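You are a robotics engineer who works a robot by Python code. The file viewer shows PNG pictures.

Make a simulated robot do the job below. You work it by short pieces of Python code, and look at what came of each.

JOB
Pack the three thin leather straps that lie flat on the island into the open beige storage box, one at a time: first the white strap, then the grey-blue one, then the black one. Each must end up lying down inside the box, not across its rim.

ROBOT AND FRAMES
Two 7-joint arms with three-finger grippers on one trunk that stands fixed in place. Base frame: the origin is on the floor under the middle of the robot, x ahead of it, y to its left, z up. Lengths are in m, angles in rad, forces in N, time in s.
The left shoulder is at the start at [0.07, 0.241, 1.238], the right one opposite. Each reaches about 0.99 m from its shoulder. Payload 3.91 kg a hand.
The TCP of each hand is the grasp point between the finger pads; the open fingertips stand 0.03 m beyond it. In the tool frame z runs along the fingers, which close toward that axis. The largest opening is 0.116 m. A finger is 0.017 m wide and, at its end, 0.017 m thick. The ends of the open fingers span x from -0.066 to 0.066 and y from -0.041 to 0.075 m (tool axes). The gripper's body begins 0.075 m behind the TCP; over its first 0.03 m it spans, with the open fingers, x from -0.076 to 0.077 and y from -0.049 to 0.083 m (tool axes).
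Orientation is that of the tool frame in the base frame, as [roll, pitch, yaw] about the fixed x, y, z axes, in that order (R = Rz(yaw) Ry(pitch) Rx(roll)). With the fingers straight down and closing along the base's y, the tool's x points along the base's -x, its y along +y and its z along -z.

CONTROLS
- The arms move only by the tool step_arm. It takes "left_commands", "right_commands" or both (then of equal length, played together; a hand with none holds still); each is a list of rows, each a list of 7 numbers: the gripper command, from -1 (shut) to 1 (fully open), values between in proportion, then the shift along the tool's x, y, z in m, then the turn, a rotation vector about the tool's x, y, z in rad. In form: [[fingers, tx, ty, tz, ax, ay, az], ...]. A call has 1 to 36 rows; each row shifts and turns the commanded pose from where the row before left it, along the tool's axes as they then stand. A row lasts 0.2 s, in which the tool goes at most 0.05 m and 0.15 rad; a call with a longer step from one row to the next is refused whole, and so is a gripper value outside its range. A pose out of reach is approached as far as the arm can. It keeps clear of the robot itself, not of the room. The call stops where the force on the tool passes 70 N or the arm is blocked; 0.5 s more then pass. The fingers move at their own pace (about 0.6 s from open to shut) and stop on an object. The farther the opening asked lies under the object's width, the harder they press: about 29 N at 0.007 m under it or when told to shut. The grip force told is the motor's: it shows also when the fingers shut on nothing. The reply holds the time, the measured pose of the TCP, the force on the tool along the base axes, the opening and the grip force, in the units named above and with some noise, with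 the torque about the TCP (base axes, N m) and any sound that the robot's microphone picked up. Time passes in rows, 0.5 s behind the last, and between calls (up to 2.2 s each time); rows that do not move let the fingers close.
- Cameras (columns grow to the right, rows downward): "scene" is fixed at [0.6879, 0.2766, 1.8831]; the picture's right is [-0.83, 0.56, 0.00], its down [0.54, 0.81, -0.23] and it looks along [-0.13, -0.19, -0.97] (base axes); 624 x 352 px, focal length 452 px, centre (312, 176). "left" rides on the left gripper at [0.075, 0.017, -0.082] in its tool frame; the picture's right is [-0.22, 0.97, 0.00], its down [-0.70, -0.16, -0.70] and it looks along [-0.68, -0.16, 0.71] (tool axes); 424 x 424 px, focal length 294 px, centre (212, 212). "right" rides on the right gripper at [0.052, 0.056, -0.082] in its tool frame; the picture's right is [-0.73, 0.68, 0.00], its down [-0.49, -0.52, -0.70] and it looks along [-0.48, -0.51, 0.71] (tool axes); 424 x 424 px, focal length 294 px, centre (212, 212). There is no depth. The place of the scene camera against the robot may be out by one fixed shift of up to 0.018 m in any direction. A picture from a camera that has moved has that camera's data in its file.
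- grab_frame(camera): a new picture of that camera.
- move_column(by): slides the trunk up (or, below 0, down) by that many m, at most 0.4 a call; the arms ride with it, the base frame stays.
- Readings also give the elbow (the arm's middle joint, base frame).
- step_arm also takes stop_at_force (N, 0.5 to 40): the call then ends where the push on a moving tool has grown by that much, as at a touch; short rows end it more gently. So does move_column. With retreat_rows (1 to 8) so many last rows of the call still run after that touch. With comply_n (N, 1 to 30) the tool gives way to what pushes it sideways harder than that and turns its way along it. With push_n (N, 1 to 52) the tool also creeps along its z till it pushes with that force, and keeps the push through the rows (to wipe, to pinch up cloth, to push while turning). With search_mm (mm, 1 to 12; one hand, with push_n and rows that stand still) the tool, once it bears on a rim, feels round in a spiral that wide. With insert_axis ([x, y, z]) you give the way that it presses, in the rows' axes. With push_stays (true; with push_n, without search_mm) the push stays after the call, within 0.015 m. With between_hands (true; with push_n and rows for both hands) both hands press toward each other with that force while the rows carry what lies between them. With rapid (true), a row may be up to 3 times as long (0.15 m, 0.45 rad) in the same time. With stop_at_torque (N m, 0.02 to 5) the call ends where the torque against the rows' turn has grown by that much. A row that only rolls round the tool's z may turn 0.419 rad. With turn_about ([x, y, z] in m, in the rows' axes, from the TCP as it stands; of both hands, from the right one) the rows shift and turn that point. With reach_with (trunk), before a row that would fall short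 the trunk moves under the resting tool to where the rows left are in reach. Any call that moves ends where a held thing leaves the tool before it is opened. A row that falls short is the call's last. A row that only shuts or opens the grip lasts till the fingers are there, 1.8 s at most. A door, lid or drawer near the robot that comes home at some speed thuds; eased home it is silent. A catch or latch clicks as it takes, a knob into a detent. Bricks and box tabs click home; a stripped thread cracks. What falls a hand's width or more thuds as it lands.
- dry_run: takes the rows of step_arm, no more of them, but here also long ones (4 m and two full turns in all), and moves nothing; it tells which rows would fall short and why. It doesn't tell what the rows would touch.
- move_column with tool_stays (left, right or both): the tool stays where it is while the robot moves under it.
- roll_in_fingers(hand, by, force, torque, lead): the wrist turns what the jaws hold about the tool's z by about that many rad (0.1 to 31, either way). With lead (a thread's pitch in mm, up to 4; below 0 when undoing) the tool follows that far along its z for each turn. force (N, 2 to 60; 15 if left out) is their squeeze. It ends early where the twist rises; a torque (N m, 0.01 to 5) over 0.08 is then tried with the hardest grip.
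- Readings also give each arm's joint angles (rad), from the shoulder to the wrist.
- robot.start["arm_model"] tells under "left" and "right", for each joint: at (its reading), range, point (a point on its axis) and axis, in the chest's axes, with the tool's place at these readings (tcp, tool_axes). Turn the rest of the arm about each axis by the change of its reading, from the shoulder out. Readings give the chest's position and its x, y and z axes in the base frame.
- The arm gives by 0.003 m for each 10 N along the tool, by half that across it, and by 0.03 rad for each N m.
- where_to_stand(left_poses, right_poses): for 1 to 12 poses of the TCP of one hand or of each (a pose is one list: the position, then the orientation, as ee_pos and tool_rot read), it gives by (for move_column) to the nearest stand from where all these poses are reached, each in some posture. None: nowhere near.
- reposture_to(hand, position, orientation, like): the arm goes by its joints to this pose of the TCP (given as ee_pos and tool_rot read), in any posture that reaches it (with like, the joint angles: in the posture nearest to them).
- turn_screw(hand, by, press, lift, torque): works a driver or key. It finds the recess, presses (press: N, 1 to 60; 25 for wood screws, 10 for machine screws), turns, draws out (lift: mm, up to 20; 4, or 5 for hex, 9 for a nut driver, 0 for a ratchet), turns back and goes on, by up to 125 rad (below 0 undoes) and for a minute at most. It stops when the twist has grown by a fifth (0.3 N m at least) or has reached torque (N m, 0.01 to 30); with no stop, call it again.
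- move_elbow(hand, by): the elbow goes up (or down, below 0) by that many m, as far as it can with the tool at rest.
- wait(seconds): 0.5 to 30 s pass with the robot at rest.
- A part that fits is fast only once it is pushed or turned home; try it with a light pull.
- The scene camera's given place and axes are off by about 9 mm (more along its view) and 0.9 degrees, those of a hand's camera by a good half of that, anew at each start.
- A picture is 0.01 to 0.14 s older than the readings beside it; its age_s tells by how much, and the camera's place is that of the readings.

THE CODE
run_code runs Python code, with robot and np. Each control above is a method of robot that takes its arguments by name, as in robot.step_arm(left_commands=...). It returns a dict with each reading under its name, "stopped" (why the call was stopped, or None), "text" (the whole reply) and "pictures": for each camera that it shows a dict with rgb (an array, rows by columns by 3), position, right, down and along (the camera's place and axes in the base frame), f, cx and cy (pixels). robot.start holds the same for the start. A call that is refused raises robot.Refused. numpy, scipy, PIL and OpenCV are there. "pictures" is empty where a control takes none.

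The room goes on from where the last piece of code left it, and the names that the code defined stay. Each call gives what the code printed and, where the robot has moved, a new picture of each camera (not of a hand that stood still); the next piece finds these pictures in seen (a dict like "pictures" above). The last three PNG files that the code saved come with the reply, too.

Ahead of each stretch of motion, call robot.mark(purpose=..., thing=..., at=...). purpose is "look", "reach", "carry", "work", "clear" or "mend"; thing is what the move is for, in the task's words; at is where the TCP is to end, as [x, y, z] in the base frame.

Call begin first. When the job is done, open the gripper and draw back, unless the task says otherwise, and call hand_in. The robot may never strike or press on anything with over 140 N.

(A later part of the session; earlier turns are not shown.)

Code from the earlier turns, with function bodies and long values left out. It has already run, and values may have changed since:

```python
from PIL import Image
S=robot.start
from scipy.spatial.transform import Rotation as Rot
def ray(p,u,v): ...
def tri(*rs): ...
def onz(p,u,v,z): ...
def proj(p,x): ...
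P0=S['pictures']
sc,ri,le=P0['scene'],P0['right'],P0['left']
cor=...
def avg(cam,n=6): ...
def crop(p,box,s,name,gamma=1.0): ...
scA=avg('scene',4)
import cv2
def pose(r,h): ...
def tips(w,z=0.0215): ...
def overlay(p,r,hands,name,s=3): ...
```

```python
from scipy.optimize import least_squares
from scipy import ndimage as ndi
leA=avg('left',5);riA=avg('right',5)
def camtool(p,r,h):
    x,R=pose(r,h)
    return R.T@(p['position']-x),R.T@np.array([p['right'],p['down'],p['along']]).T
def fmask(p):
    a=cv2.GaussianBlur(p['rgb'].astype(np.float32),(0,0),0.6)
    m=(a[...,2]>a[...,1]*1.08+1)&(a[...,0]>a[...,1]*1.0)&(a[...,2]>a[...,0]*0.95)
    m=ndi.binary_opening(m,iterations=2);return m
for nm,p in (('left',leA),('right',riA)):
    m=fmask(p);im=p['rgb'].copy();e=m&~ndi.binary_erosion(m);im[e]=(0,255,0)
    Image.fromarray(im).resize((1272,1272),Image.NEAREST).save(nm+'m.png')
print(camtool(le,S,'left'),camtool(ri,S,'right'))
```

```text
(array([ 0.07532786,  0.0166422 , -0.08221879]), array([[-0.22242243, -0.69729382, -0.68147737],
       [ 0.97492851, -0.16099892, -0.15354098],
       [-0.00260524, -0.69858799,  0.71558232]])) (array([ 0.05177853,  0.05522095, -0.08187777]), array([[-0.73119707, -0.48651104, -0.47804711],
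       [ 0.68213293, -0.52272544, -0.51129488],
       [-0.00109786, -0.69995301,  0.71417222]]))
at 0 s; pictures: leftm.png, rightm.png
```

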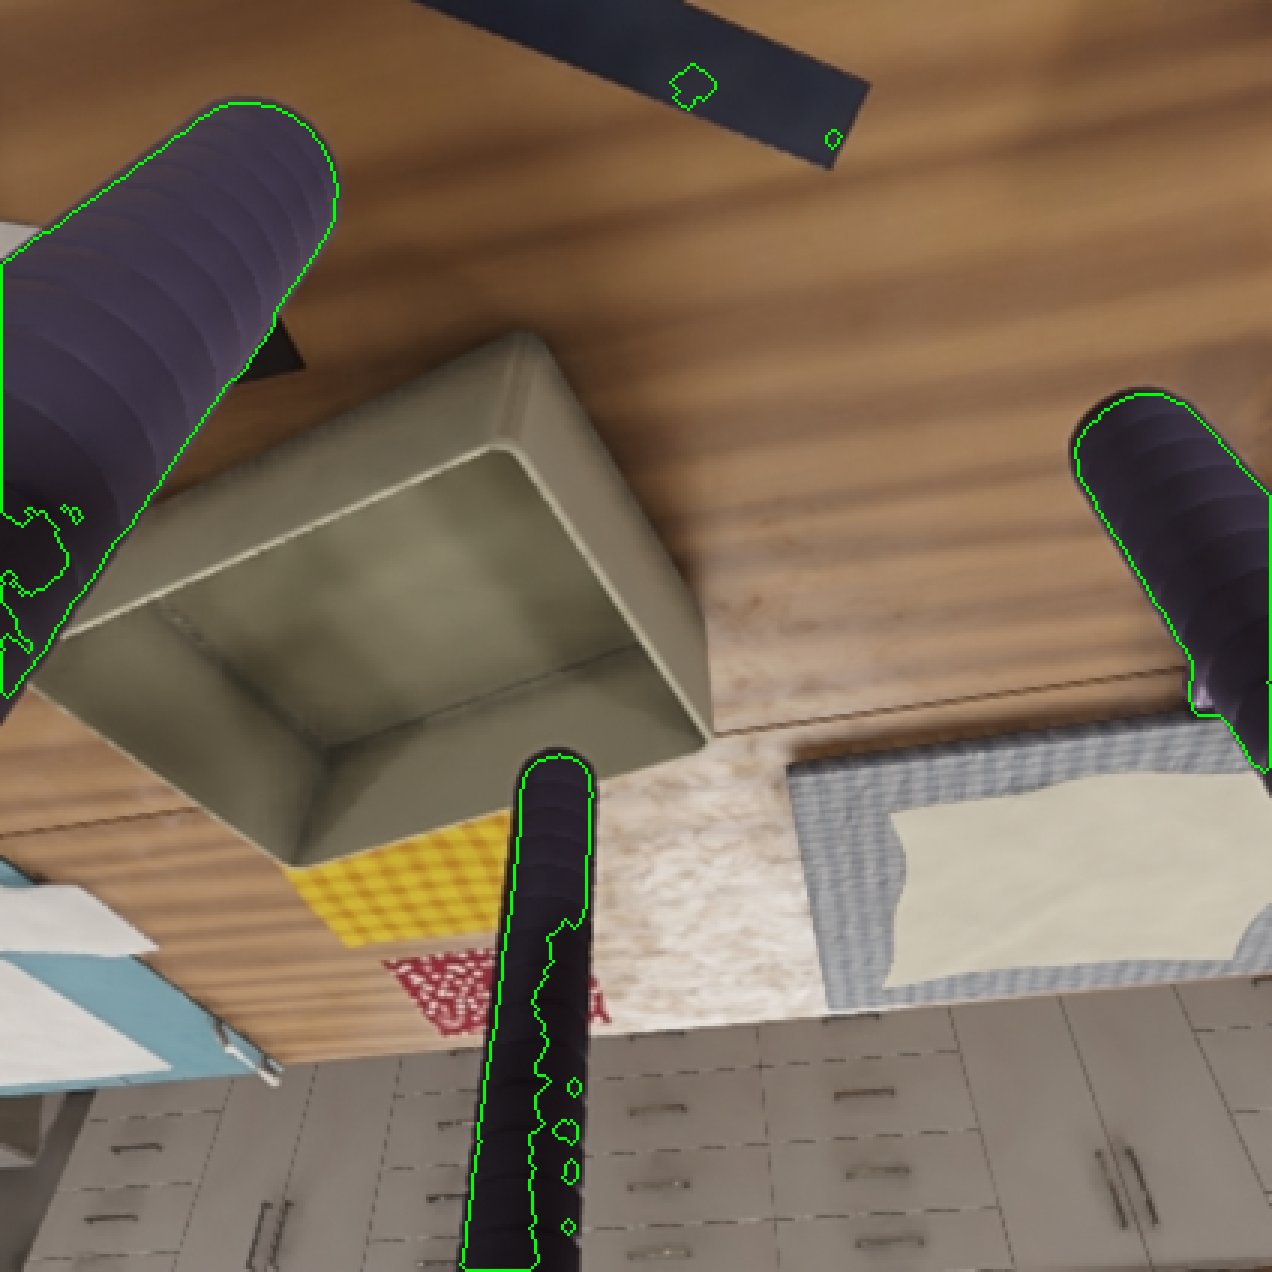

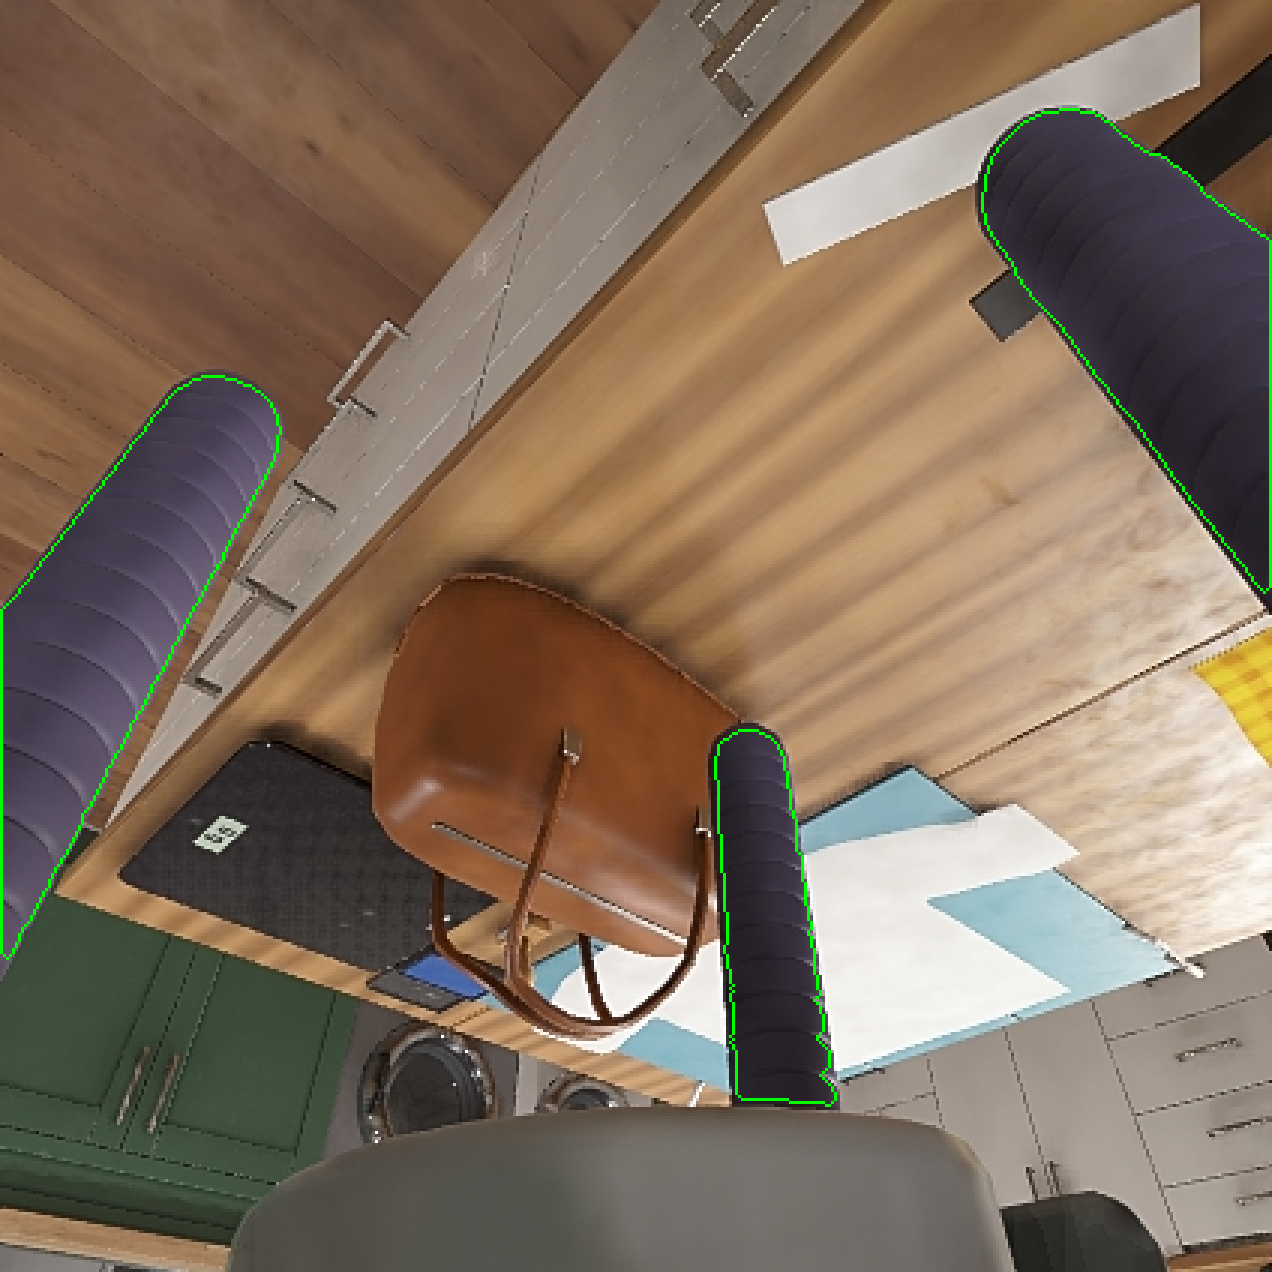

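```python
def edgepts(p):
    m=ndi.binary_fill_holes(fmask(p));lab,n=ndi.label(m)
    m=np.isin(lab,[i for i in range(1,n+1) if (lab==i).sum()>1500])
    ms=cv2.GaussianBlur(m.astype(np.float32),(0,0),2.5);gy,gx=np.gradient(ms)
    e=m&~ndi.binary_erosion(m,border_value=1)
    a=p['rgb'].astype(float);out=[]
    for v,u in zip(*np.nonzero(e)):
        if min(u,v)<6 or max(u,v)>417: continue
        n=-np.array([gx[v,u],gy[v,u]]);n/=np.linalg.norm(n)+1e-9
        t=np.arange(-3,5.01,0.25)
        pr=np.stack([ndi.map_coordinates(a[...,c],[v+t*n[1],u+t*n[0]],order=1,mode='nearest') for c in range(3)],1)
        g=ndi.gaussian_filter1d(np.linalg.norm(np.gradient(pr,axis=0),axis=1),2);i=g.argmax()
        if g[i]>3 and 2<i<len(t)-3: out.append([u+t[i]*n[0]+.5,v+t[i]*n[1]+.5])
    return np.array(out)
EL,ER=edgepts(leA),edgepts(riA)
CT={'left':camtool(le,S,'left'),'right':camtool(ri,S,'right')}
def silres(E,h,d,w,rad=0.0085,zt=0.03,k1=0,rc=None):
    o=CT[h][0]+d[:3];R=CT[h][1]@Rot.from_rotvec(d[3:6]).as_matrix()
    xy=(E-212)/293.6;xy=xy*(1+k1*(xy**2).sum(1,keepdims=True))
    D=np.c_[xy,np.ones(len(E))]@R.T;D/=np.linalg.norm(D,axis=1,keepdims=True)
    rc=rad if rc is None else rc
    res=[]
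    for t in tips(w,zt-rc):
        # ray to half line
        q=t[:2]-o[:2];s=(D[:,:2]@q)/(D[:,:2]**2).sum(1);z=o[2]+s*D[:,2]
        dl=np.linalg.norm(o[:2]+s[:,None]*D[:,:2]-t[:2],axis=1)
        s2=D@(t-o);ds=np.linalg.norm(o+s2[:,None]*D-t,axis=1)
        dd=np.where((z<t[2])&(s>0),dl,ds);ss=np.where((z<t[2])&(s>0),s,s2)
        res.append((dd-rad)/ss*293.6)
    res=np.array(res);return res[np.abs(res).argmin(0),np.arange(len(E))]
DL={}
for h,E in (('left',EL),('right',ER)):
    for free in (0,1):
        f=lambda x:np.r_[silres(E,h,x[:6],0.116,rad=0.0085+free*x[6],k1=free*x[7]),x[:3]/0.005,x[3:6]/0.01,x[6]/0.001,x[7]/0.05]
        s=least_squares(f,np.zeros(8),loss='soft_l1',f_scale=3,x_scale=0.01)
        s=least_squares(f,s.x,loss='cauchy',f_scale=0.7,x_scale=0.01)
        print(h,free,s.x.round(4),np.median(np.abs(s.fun)),len(E))
        if not free: DL[h]=s.x[:6]
```

```text
left 0 [ 0.0039 -0.0022 -0.001   0.006  -0.0046 -0.0022  0.      0.    ] 0.16246710886419927 681
left 1 [ 0.0046 -0.0022 -0.0018  0.0062 -0.0031 -0.0037 -0.0002 -0.0239] 0.14137766003946783 681
right 0 [ 0.0081  0.0028 -0.0101  0.0065  0.0001 -0.0056  0.      0.    ] 0.18539015060911054 765
right 1 [ 0.0085  0.0032 -0.0103  0.0045  0.0004 -0.005  -0.0001 -0.0097] 0.14912619232532598 765
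at 0 s; pictures: none, as the robot has not moved
```

```python
def adj(p,d):
    q=dict(p);R=np.array([p['right'],p['down'],p['along']]).T@Rot.from_rotvec(d[3:6]).as_matrix()
    q['position']=np.array(p['position'])+d[:3];q['right'],q['down'],q['along']=R.T;return q
def hcam(p,h,d=None):
    d=DL[h] if d is None else d
    Rc=np.array([p['right'],p['down'],p['along']]).T;Rt=Rc@CT[h][1].T
    return adj(p,np.r_[Rt@d[:3],d[3:6]])
xl,Rl=pose(S,'left');xr,Rr=pose(S,'right')
known=[(xr+Rr@tips(.116)[0],(357.9,63.1)),(xr+Rr@tips(.116)[2],(294.9,35.6)),(xl+Rl@tips(.116)[1],(421,262.5)),(xl+Rl@tips(.116)[2],(363.4,304))]
names=[k for k in cor if k not in('shirtL',)]
flat=['w1','w2','w3','w4','b1','b2','k1','k2','k3','yel']
def res(x):
    cs=adj(sc,x[:6]);cl=hcam(le,'left',x[6:12]);cr=hcam(ri,'right',x[12:18]);zt=x[18];X=x[19:].reshape(-1,3)
    r=[x[:3]/0.015,x[3:6]/0.015,silres(EL[::12],'left',x[6:12],.116).clip(-1,1)/0.6,silres(ER[::12],'right',x[12:18],.116).clip(-1,1)/0.6,x[6:9]/.006,x[9:12]/.01,x[12:15]/.006,x[15:18]/.01]
    for P,uv in known:r.append((proj(cs,P)-uv)/0.8)
    for k,P in zip(names,X):
        a,c,b=cor[k];r.append((proj(cs,P)-np.array(a)/3)/0.6);r.append((proj(cl if c is le else cr,P)-np.array(b)/3)/0.6)
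        if k in flat:r.append([(P[2]-zt)/0.001])
        if k=='shirt':r.append((proj(cl,P)-np.array(cor['shirtL'][2])/3)/0.6)
    return np.concatenate(r)
X0=[tri(ray(sc,cor[k][0][0]/3,cor[k][0][1]/3),ray(cor[k][1],cor[k][2][0]/3,cor[k][2][1]/3))[0] for k in names]
s=least_squares(res,np.r_[np.zeros(6),DL['left'],DL['right'],0.89,np.ravel(X0)],x_scale=0.01,loss='soft_l1')
print(s.x[:19].round(4),s.cost);print(s.fun[-75:].round(1))
for k,P in zip(names,s.x[19:].reshape(-1,3)):print(k,P.round(4))
DS=s.x[:6];DL['left']=s.x[6:12];DL['right']=s.x[12:18];ZT=s.x[18]
cs=adj(sc,DS);STR={}
for n,pts in dict(white=[(844,381),(885,373),(936,614),(895,622)],black=[(756,521),(790,498),(933,708),(899,731)],blue=[(1114,723),(1157,721),(1177,995),(1133,995)],edge=[(650,0),(1245,835)]).items():
    X=np.array([onz(cs,u/3,v/3,ZT) for u,v in pts]);STR[n]=X;print(n,X[:,:2].round(4).tolist(),np.linalg.norm(X-np.roll(X,1,0),axis=1).round(4),X.mean(0).round(4))
```

```text
[ 5.600e-03 -3.400e-03  2.100e-02 -2.140e-02  9.400e-03  1.080e-02
  3.800e-03 -2.300e-03 -1.300e-03  8.100e-03 -4.100e-03 -1.600e-03
  8.100e-03  3.000e-03 -9.700e-03  5.400e-03 -5.000e-04 -5.700e-03
  8.654e-01] 23.17047496434519
[-0.7  0.4 -0.6 -0.3  0.   0.2  0.6 -0.4  0.4 -0.3 -0.2  0.2 -0.9 -0.1
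 -0.  -0.4  0.1  0.6 -0.8  0.4  0.3 -0.4 -0.6 -0.3  0.1 -0.3 -0.  -0.3
  0.9 -0.3 -0.3  0.2 -0.3 -0.   0.1 -0.1  0.1 -0.1  0.1 -0.1 -0.1  0.1
  0.2 -0.3  0.2  0.2 -0.2 -0.3  0.4 -0.2 -0.3  0.1 -0.  -0.3  0.2  0.
 -0.   0.2 -0.2 -0.1  0.2  0.5 -0.4  0.5  0.7  0.5 -0.3  1.1 -0.1  0.3
 -0.4 -0.4  0.4  1.2  0.4]
w1 [ 0.5527 -0.0477  0.8656]
w2 [ 0.522  -0.0357  0.8655]
w3 [0.5974 0.1485 0.865 ]
w4 [0.6287 0.1352 0.8653]
b1 [0.6416 0.4623 0.8655]
b2 [0.6144 0.4797 0.8654]
k1 [0.673  0.0082 0.8654]
k2 [0.6401 0.0077 0.8652]
k3 [0.6736 0.2069 0.8655]
box1 [0.6813 0.3178 0.9617]
box2 [0.9511 0.0822 0.9574]
teal [ 0.9582 -0.2484  0.8647]
yel [ 1.0136 -0.0314  0.8653]
shirt [ 1.1928 -0.2173  0.8634]
white [[0.5518, -0.048], [0.521, -0.0348], [0.5987, 0.149], [0.6283, 0.1361]] [0.1993 0.0335 0.1996 0.0323] [0.575  0.0506 0.8654]
black [[0.6728, 0.0082], [0.6407, 0.0079], [0.6418, 0.2071], [0.6729, 0.2067]] [0.1985 0.0321 0.1992 0.0311] [0.657  0.1075 0.8654]
blue [[0.5351, 0.2949], [0.5073, 0.3124], [0.6141, 0.48], [0.6405, 0.4616]] [0.1973 0.0328 0.1988 0.0322] [0.5742 0.3872 0.8654]
edge [[0.4978, -0.425], [0.5037, 0.4178]] [0.8429 0.8429] [ 0.5008 -0.0036  0.8654]
at 0 s; pictures: none, as the robot has not moved
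```

```python
cl=hcam(le,'left')
rim=[onz(cs,673/3,578/3,0.96),onz(cs,983/3,867/3,0.96),onz(cl,712/3,742/3,0.96),onz(cs,452/3,805/3,0.96)]
rim=np.array(rim);print(rim.round(3),np.linalg.norm(rim-np.roll(rim,1,0),axis=1),rim.mean(0))
print('floor',onz(cs,512/3,803/3,0.868),onz(cl,330/3,750/3,0.868),onz(cs,695/3,610/3,0.868),onz(cl,530/3,330/3,0.865))
def Rdown(yaw): # yaw = direction of the tool's y measured from base +y
    return Rot.from_euler('z',yaw).as_matrix()@np.diag([-1.,1,-1])
def rpy(R):return Rot.from_matrix(R).as_euler('xyz').tolist()
def one(x0,R0,x1,R1,g=0):
    return [g,*(R0.T@(np.array(x1)-x0)),*Rot.from_matrix(R0.T@R1).as_rotvec()]
for h,(x0,R0) in (('left',(xl,Rl)),('right',(xr,Rr))):
    for nm,x in (('white',[0.575,0.05,0.895]),('box',[0.80,0.19,0.91]),('boxhi',[0.80,0.19,1.12])):
        r=robot.dry_run(**{h+'_commands':[one(x0,R0,x,Rdown(0))]})
        print(h,nm,r['text'])
```

```text
[[0.745 0.034 0.96 ]
 [0.68  0.32  0.96 ]
 [0.883 0.366 0.96 ]
 [0.953 0.081 0.96 ]] [0.21294329 0.29411799 0.20863855 0.29379758] [0.81531657 0.20009739 0.96      ]
floor [0.9408304  0.08604965 0.868     ] [0.94474519 0.08550616 0.868     ] [0.74991429 0.04102568 0.868     ] [0.68009856 0.3191733  0.865     ]
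left white every row is in reach
left box every row is in reach
left boxhi every row is in reach
right white every row is in reach
right box right hand would fall short: row 1 (row 1: joint 2, 7 at its end (1 is at the shoulder); short by 0.109 m and 0.0 rad; no clear posture reaches the last pose from here; with reach_with the robot looks for a place from which the rows are in reach)
right boxhi right hand would fall short: row 1 (row 1: joint 7 at its end (1 is at the shoulder); short by 0.114 m and 0.0 rad; no clear posture reaches the last pose from here; with reach_with the robot looks for a place from which the rows are in reach)
at 0 s; pictures: scene
```

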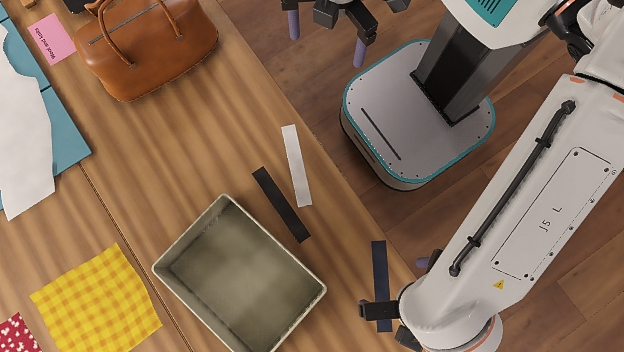

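```python
for x in ([0.575,0.05,0.895],[0.575,0.05,0.95],[0.575,0.05,1.0],[0.575,0.05,1.1],[0.555,0.03,0.895],[0.535,0.01,0.895],[0.515,-0.01,0.895],[0.555,0.03,1.1],[0.47,0.0,1.1],[0.56,0.01,1.15]):
    r=robot.dry_run(left_commands=[one(xl,Rl,x,Rdown(np.radians(7.3)))])
    print(x,r['text'])
print(r.keys())
```

```text
[0.575, 0.05, 0.895] every row is in reach
[0.575, 0.05, 0.95] every row is in reach
[0.575, 0.05, 1.0] every row is in reach
[0.575, 0.05, 1.1] every row is in reach
[0.555, 0.03, 0.895] every row is in reach
[0.535, 0.01, 0.895] every row is in reach
[0.515, -0.01, 0.895] every row is in reach
[0.555, 0.03, 1.1] every row is in reach
[0.47, 0.0, 1.1] left hand would fall short: row 1 (row 1: the arm would meet the other arm; short by 0.086 m and 0.035 rad; the last pose is in reach with the trunk moved by -0.45 m; with reach_with the robot looks for a place from which the rows are in reach)
[0.56, 0.01, 1.15] every row is in reach
dict_keys(['stopped', 'text', 'every row is in reach', 'pictures'])
at 0 s; pictures: scene
```

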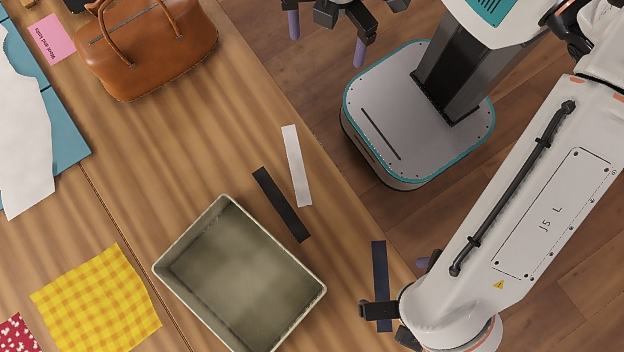

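```python
from scipy.spatial.transform import Slerp
from scipy.interpolate import CubicSpline, PchipInterpolator
def gw(w):return float(np.clip(2*w/0.116-1,-1,1))
last=S
def rows_from(poses,gs,x0=None,R0=None):
    if x0 is None:x0,R0=pose(last,'left')
    out=[]
    for (x,R),g in zip(poses,gs):
        out.append([float(a) for a in one(x0,R0,x,R,g)]);x0,R0=np.array(x),R
    return out
def path(way,R1,g,vmax=0.04,wmax=0.12,n=None,g0=None,rot_span=(0,1)):
    x0,R0=pose(last,'left');W=np.array([x0]+[np.array(w,float) for w in way])
    d=np.r_[0,np.cumsum(np.linalg.norm(np.diff(W,axis=0),axis=1)+1e-6)]
    sp=PchipInterpolator(d/d[-1],W);uu=np.linspace(0,1,400);L=np.r_[0,np.cumsum(np.linalg.norm(np.diff(sp(uu),axis=0),axis=1)+1e-9)]
    ang=Rot.from_matrix(R0.T@R1).magnitude()/(rot_span[1]-rot_span[0])
    if n is None:n=int(np.ceil(max(L[-1]/vmax,ang/wmax,1)))+2
    v=np.minimum(1,np.minimum(np.arange(1,n+1),np.arange(n,0,-1))/3.);s=np.cumsum(v)/v.sum()
    sl=Slerp([0,1],Rot.from_matrix([R0,R1]))
    poses=[(sp(np.interp(t*L[-1],L,uu)),sl(np.clip((t-rot_span[0])/(rot_span[1]-rot_span[0]),0,1)).as_matrix()) for t in s]
    gs=[g if g0 is None else g0+(g-g0)*min(1,t*1.4) for t in s]
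    return rows_from(poses,gs)
def go(rows,**k):
    global last
    last=robot.step_arm(left_commands=rows,**k)
    print('stopped',last['stopped'],'pos',last['left_ee_pos'],'rot',last['left_tool_rot'],'F',last['left_wrist_force'],'M',last['left_moment'],'w',last['left_grip_width'],'gf',last['left_grip_force'],'t',last['time'])
    for l in last['text'].split('\n'):
        if not l.startswith(('left_','right_','time','chest','trunk')):print('  ',l)
    return last
def strapframe(X):
    c=X.mean(0);a=(X[2]+X[3]-X[0]-X[1])[:2];a/=np.linalg.norm(a)
    return c,np.r_[a,0],np.array([a[1],-a[0],0])
c,a,n=strapframe(STR['white']);yaw=np.arctan2(n[1],n[0])+np.radians(30);print(c,a,n,np.degrees(yaw))
tgt=c-0.007*n;tgt[2]=0.94
rows=path([[0.578,0.16,1.04],tgt],Rdown(yaw),gw(0.056),g0=1)
print(robot.dry_run(left_commands=rows)['text'],len(rows))
robot.mark(purpose='reach',thing='white strap',at=[float(tgt[0]),float(tgt[1]),ZT+0.03])
go(rows);print(last['left_elbow'],last['left_joint angles'])
```

```text
[0.57495775 0.05058473 0.8653754 ] [0.38644209 0.92231367 0.        ] [ 0.92231367 -0.38644209  0.        ] 7.26670373073836
every row is in reach 13
stopped None pos [0.5682, 0.0534, 0.9382] rot [3.138, 0.0, -3.016] F [-0.1, -0.6, 0.1] M [0.0, 0.02, 0.0] w 0.0565 gf 0.2 t 3.6
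   left joints allow a turn about the tool's z of: [4.887, 0.0]
[0.3389, 0.1381, 1.4711] [2.379, -0.255, 0.264, 1.765, 0.162, -0.675, 0.675]
at 4 s; pictures: scene, left
```

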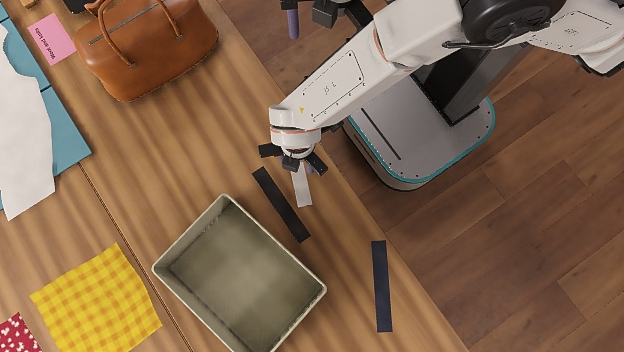

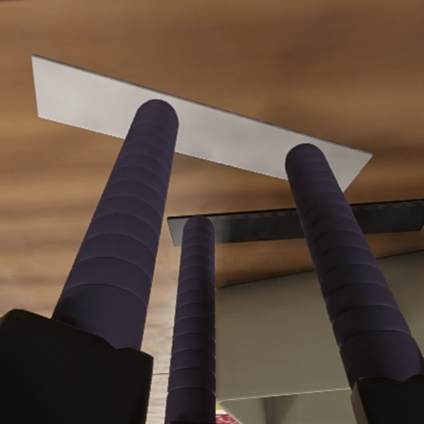

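```python
print(last['text'])
L1=avg('left',5);R1=robot.grab_frame(camera='right')
print(R1['text'])
crop(L1,(0,20,424,300),4,'a.png',0.8)
crop(R1['pictures']['right'],(0,0,424,424),2,'b.png')
crop(seen['scene'],(240,0,480,220),5,'c.png',0.8)
```

```text
time: 3.6
left_ee_pos: [0.5682, 0.0534, 0.9382]
left_tool_rot: [3.138, 0.0, -3.016]
left_wrist_force: [-0.1, -0.6, 0.1]
left_moment: [0.0, 0.02, 0.0]
left_grip_width: 0.0565
left_grip_force: 0.2
left_joint angles: [2.379, -0.255, 0.264, 1.765, 0.162, -0.675, 0.675]
left_elbow: [0.3389, 0.1381, 1.4711]
right_ee_pos: [0.4334, -0.0271, 1.2393]
right_tool_rot: [-3.141, -0.003, 3.141]
right_wrist_force: [0.2, 0.2, -0.3]
right_moment: [0.0, 0.0, -0.01]
right_grip_width: 0.116
right_grip_force: 0.2
right_joint angles: [2.396, 0.52, 1.3, 1.963, 1.728, 1.791, -2.389]
right_elbow: [0.3053, -0.4009, 1.4785]
left joints allow a turn about the tool's z of: [4.887, 0.0]
trunk travel left (down, up): [-0.775, 0.065]
chest position: [0.0049, -0.0009, 1.237]
chest axes: [[1.0, 0.0, -0.0039], [0.0, 1.0, 0.0007], [0.0039, -0.0007, 1.0]]
taken
at 4 s; pictures: a.png, b.png, c.png
```

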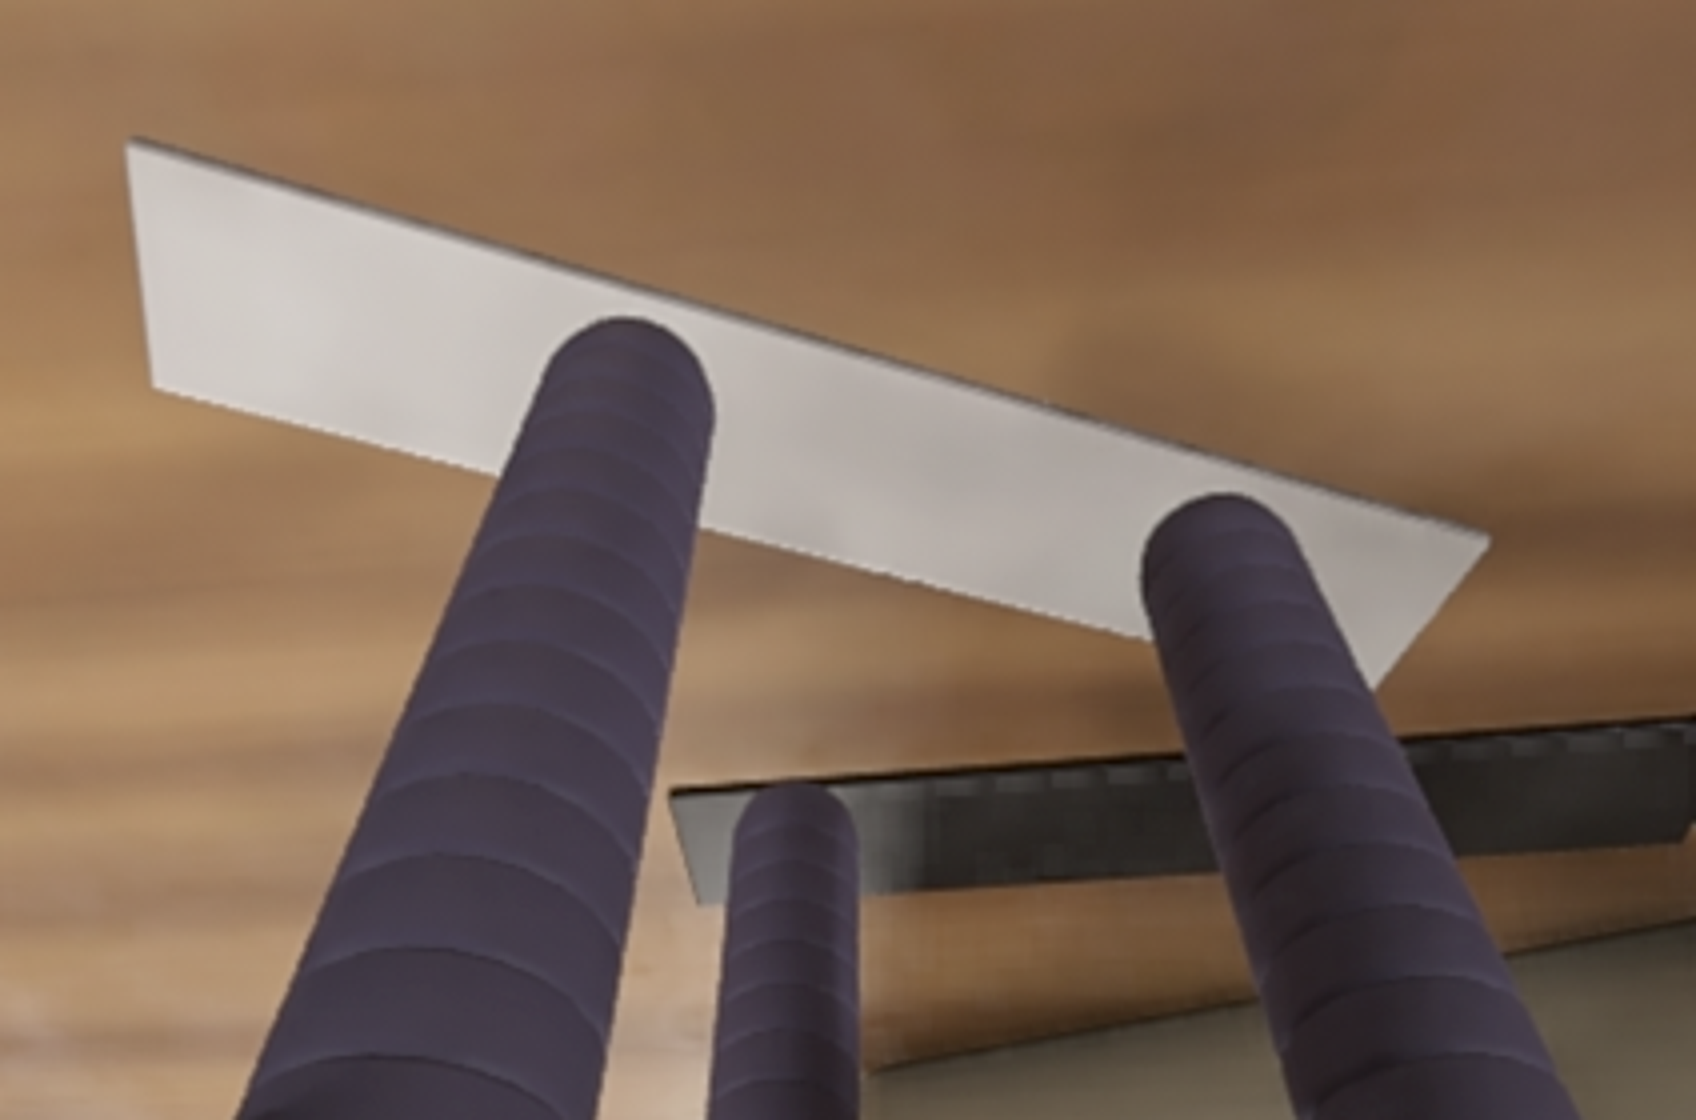

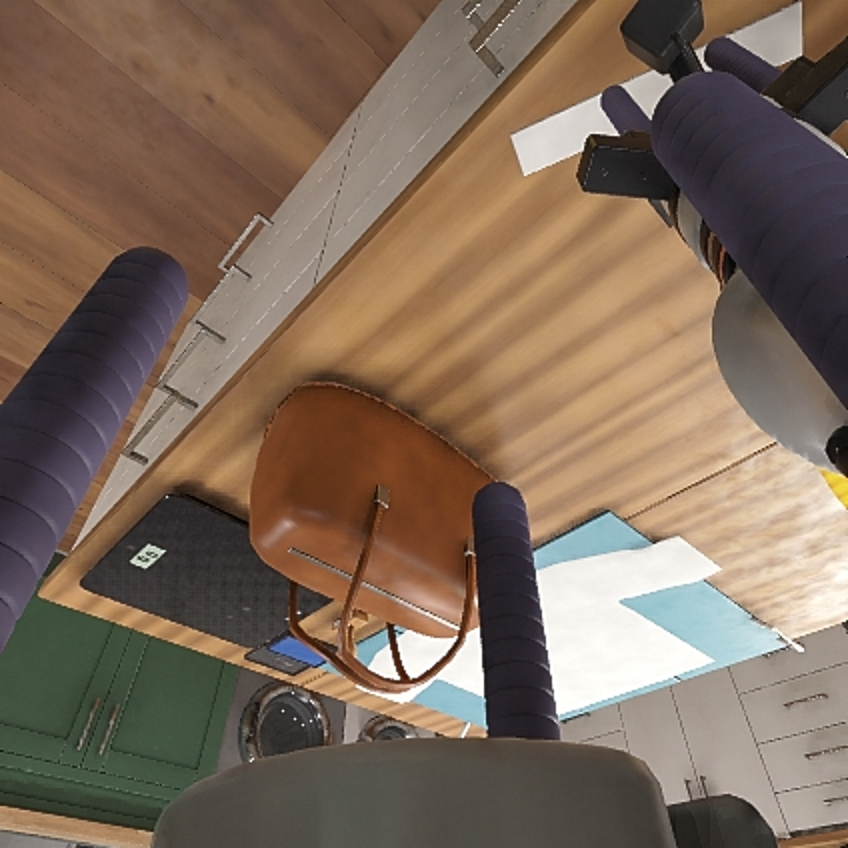

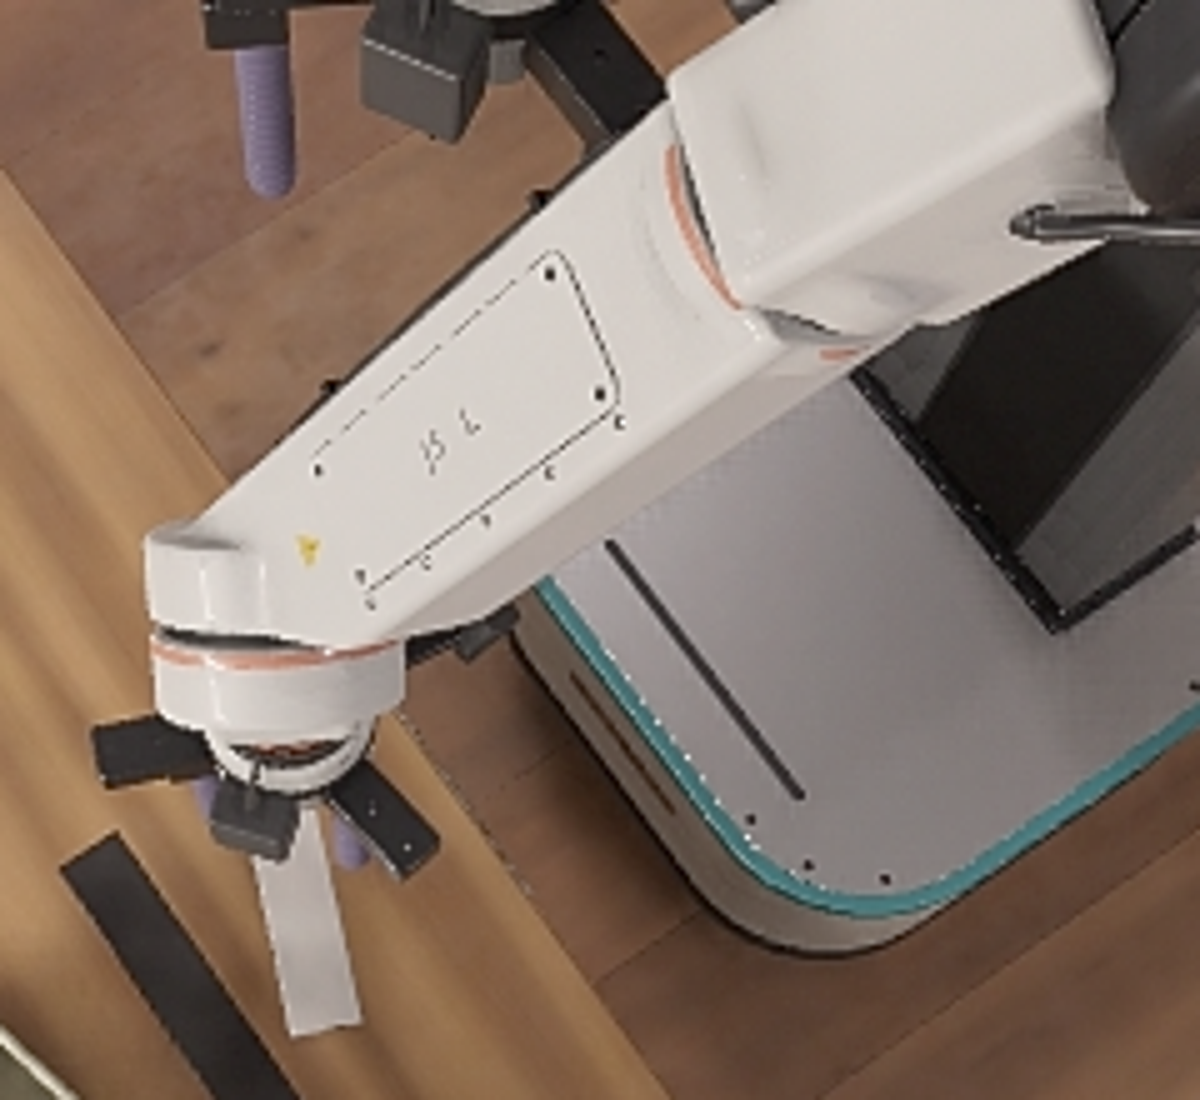

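```python
c1=hcam(L1,'left')
def px(u,v):return u/4,v/4+20
pts={'w2':px(125,148),'w1':px(153,387),'w3':px(1490,543),'k2':px(671,798),'k1':px(698,903),'k3':px(1683,841)}
for k,uv in pts.items():
    a_,c_,b_=cor[k]
    rs=[ray(c1,*uv),ray(cs,a_[0]/3,a_[1]/3),ray(hcam(c_,'left' if c_ is le else 'right'),b_[0]/3,b_[1]/3)]
    x,e=tri(*rs);print(k,x.round(4),np.round(e,4),onz(c1,*uv,0.8654).round(4))
print(STR['white'])
E1=edgepts(L1);r_=silres(E1,'left',DL['left'],0.0565);print(np.median(np.abs(r_)),np.median(r_))
print(robot.dry_run(left_commands=[[gw(0.056),0,0,0.048,0,0,0]])['text'])
```

```text
w2 [ 0.5222 -0.0346  0.8685] [0.0015 0.001  0.0012] [ 0.5244 -0.0364  0.8654]
w1 [ 0.5525 -0.047   0.8683] [0.0007 0.0003 0.0005] [ 0.5544 -0.0487  0.8654]
w3 [0.5989 0.1482 0.8637] [0.002  0.0007 0.0014] [0.5996 0.1465 0.8654]
k2 [0.6404 0.008  0.8666] [0.0009 0.0004 0.0012] [0.6428 0.0075 0.8654]
k1 [0.6727 0.0079 0.8663] [0.0008 0.0005 0.0003] [0.6739 0.0068 0.8654]
k3 [0.6743 0.2057 0.864 ] [0.0018 0.0017 0.0005] [0.6741 0.2032 0.8654]
[[ 0.55183888 -0.0479726   0.8653754 ]
 [ 0.52098621 -0.03484806  0.8653754 ]
 [ 0.59871213  0.14903016  0.8653754 ]
 [ 0.62829376  0.13612944  0.8653754 ]]
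0.44150119310674074 -0.4280882828287087
every row is in reach
at 4 s; pictures: scene
```

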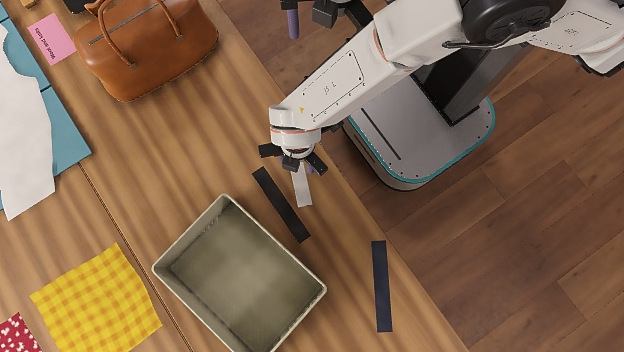

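```python
x0,R0=pose(last,'left');Rw=Rdown(yaw)
p=np.array([0.5700,0.0525,0])
poses=[(np.r_[p[:2],z],Rw) for z in (0.92,0.903,0.899,0.896,0.893,0.890,0.887)]
go(rows_from(poses,[gw(0.056)]*len(poses)),stop_at_force=3)
L2=avg('left',3);crop(L2,(0,60,424,340),4,'a.png',0.8)
```

```text
stopped stopped in row 7 (left hand): the force on the tool changed by as much as was asked; the commanded pose now lies on the row's line, as far along as the tool got pos [0.5698, 0.0527, 0.8921] rot [3.141, 0.001, -3.015] F [0.0, 0.0, 0.7] M [0.0, 0.01, -0.03] w 0.0565 gf 0.1 t 6.5
   left joints allow a turn about the tool's z of: [4.712, 0.0]
   stopped in row 7 (left hand): the force on the tool changed by as much as was asked; the commanded pose now lies on the row's line, as far along as the tool got
at 6 s; pictures: scene, left, a.png
```

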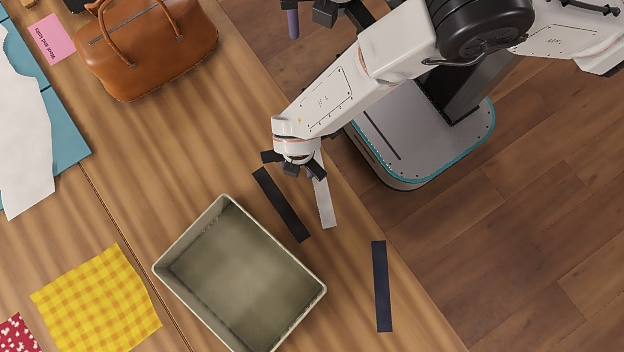

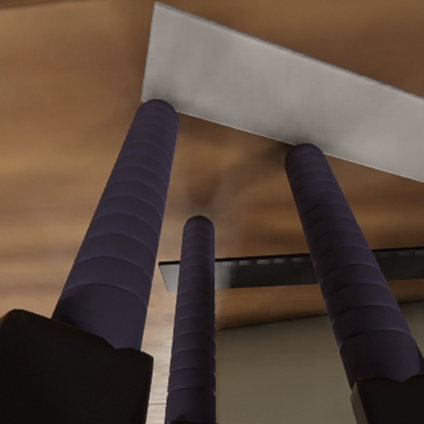

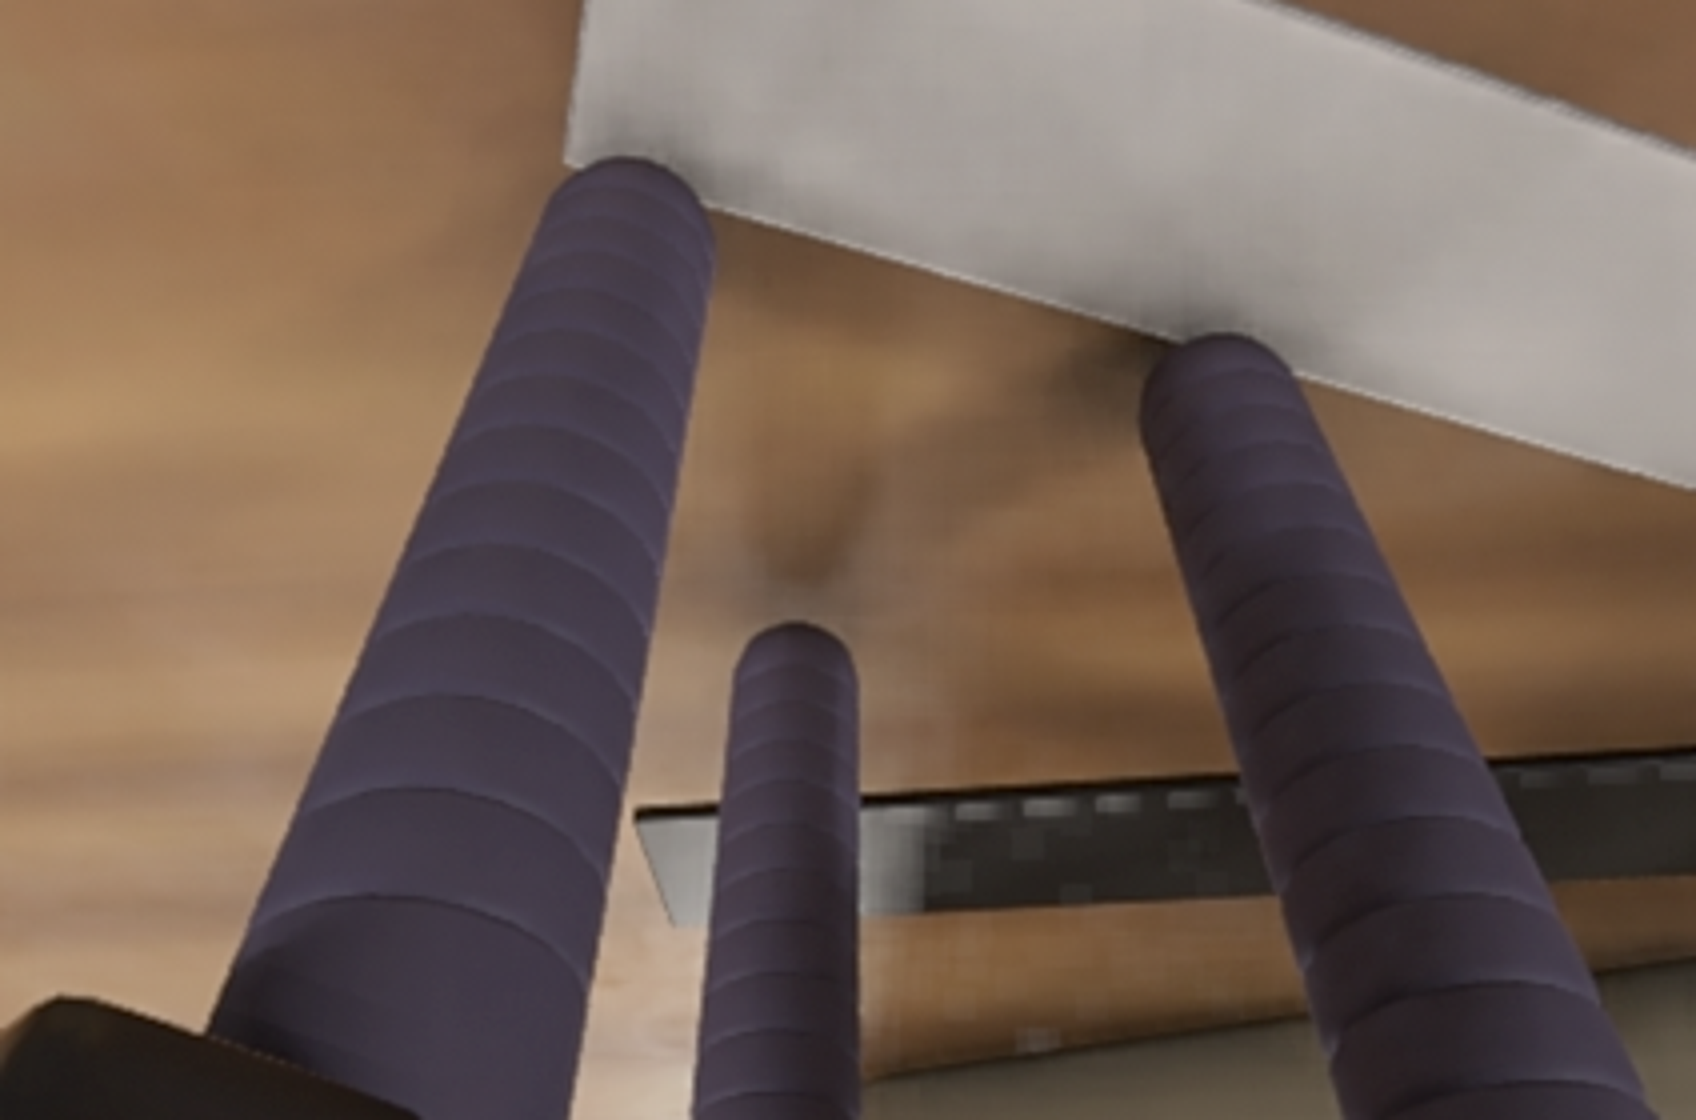

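```python
ZC=0.8921;ZT=0.8625;ZS=0.865
sc2=avg('scene',4);crop(sc2,(240,110,400,260),8,'a.png',0.8)
L2=avg('left',3);crop(L2,(0,0,424,300),4,'b.png',0.8)
R2=avg('right',2);crop(R2,(200,0,424,150),6,'c.png',0.8)
c2=hcam(L2,'left')
for uv in ((156,2),(141.5,100.5),(424,99.5),(424,182)):print(onz(c2,*uv,ZS).round(4))
x0,R0=pose(last,'left');print((x0+tips(0.0565)@R0.T).round(4))
```

```text
[0.5052 0.0384 0.865 ]
[0.5355 0.0256 0.865 ]
[0.5457 0.1342 0.865 ]
[0.5876 0.1502 0.865 ]
[[0.5652 0.0892 0.8706]
 [0.5406 0.0305 0.8706]
 [0.6037 0.0385 0.8706]]
at 6 s; pictures: a.png, b.png, c.png
```

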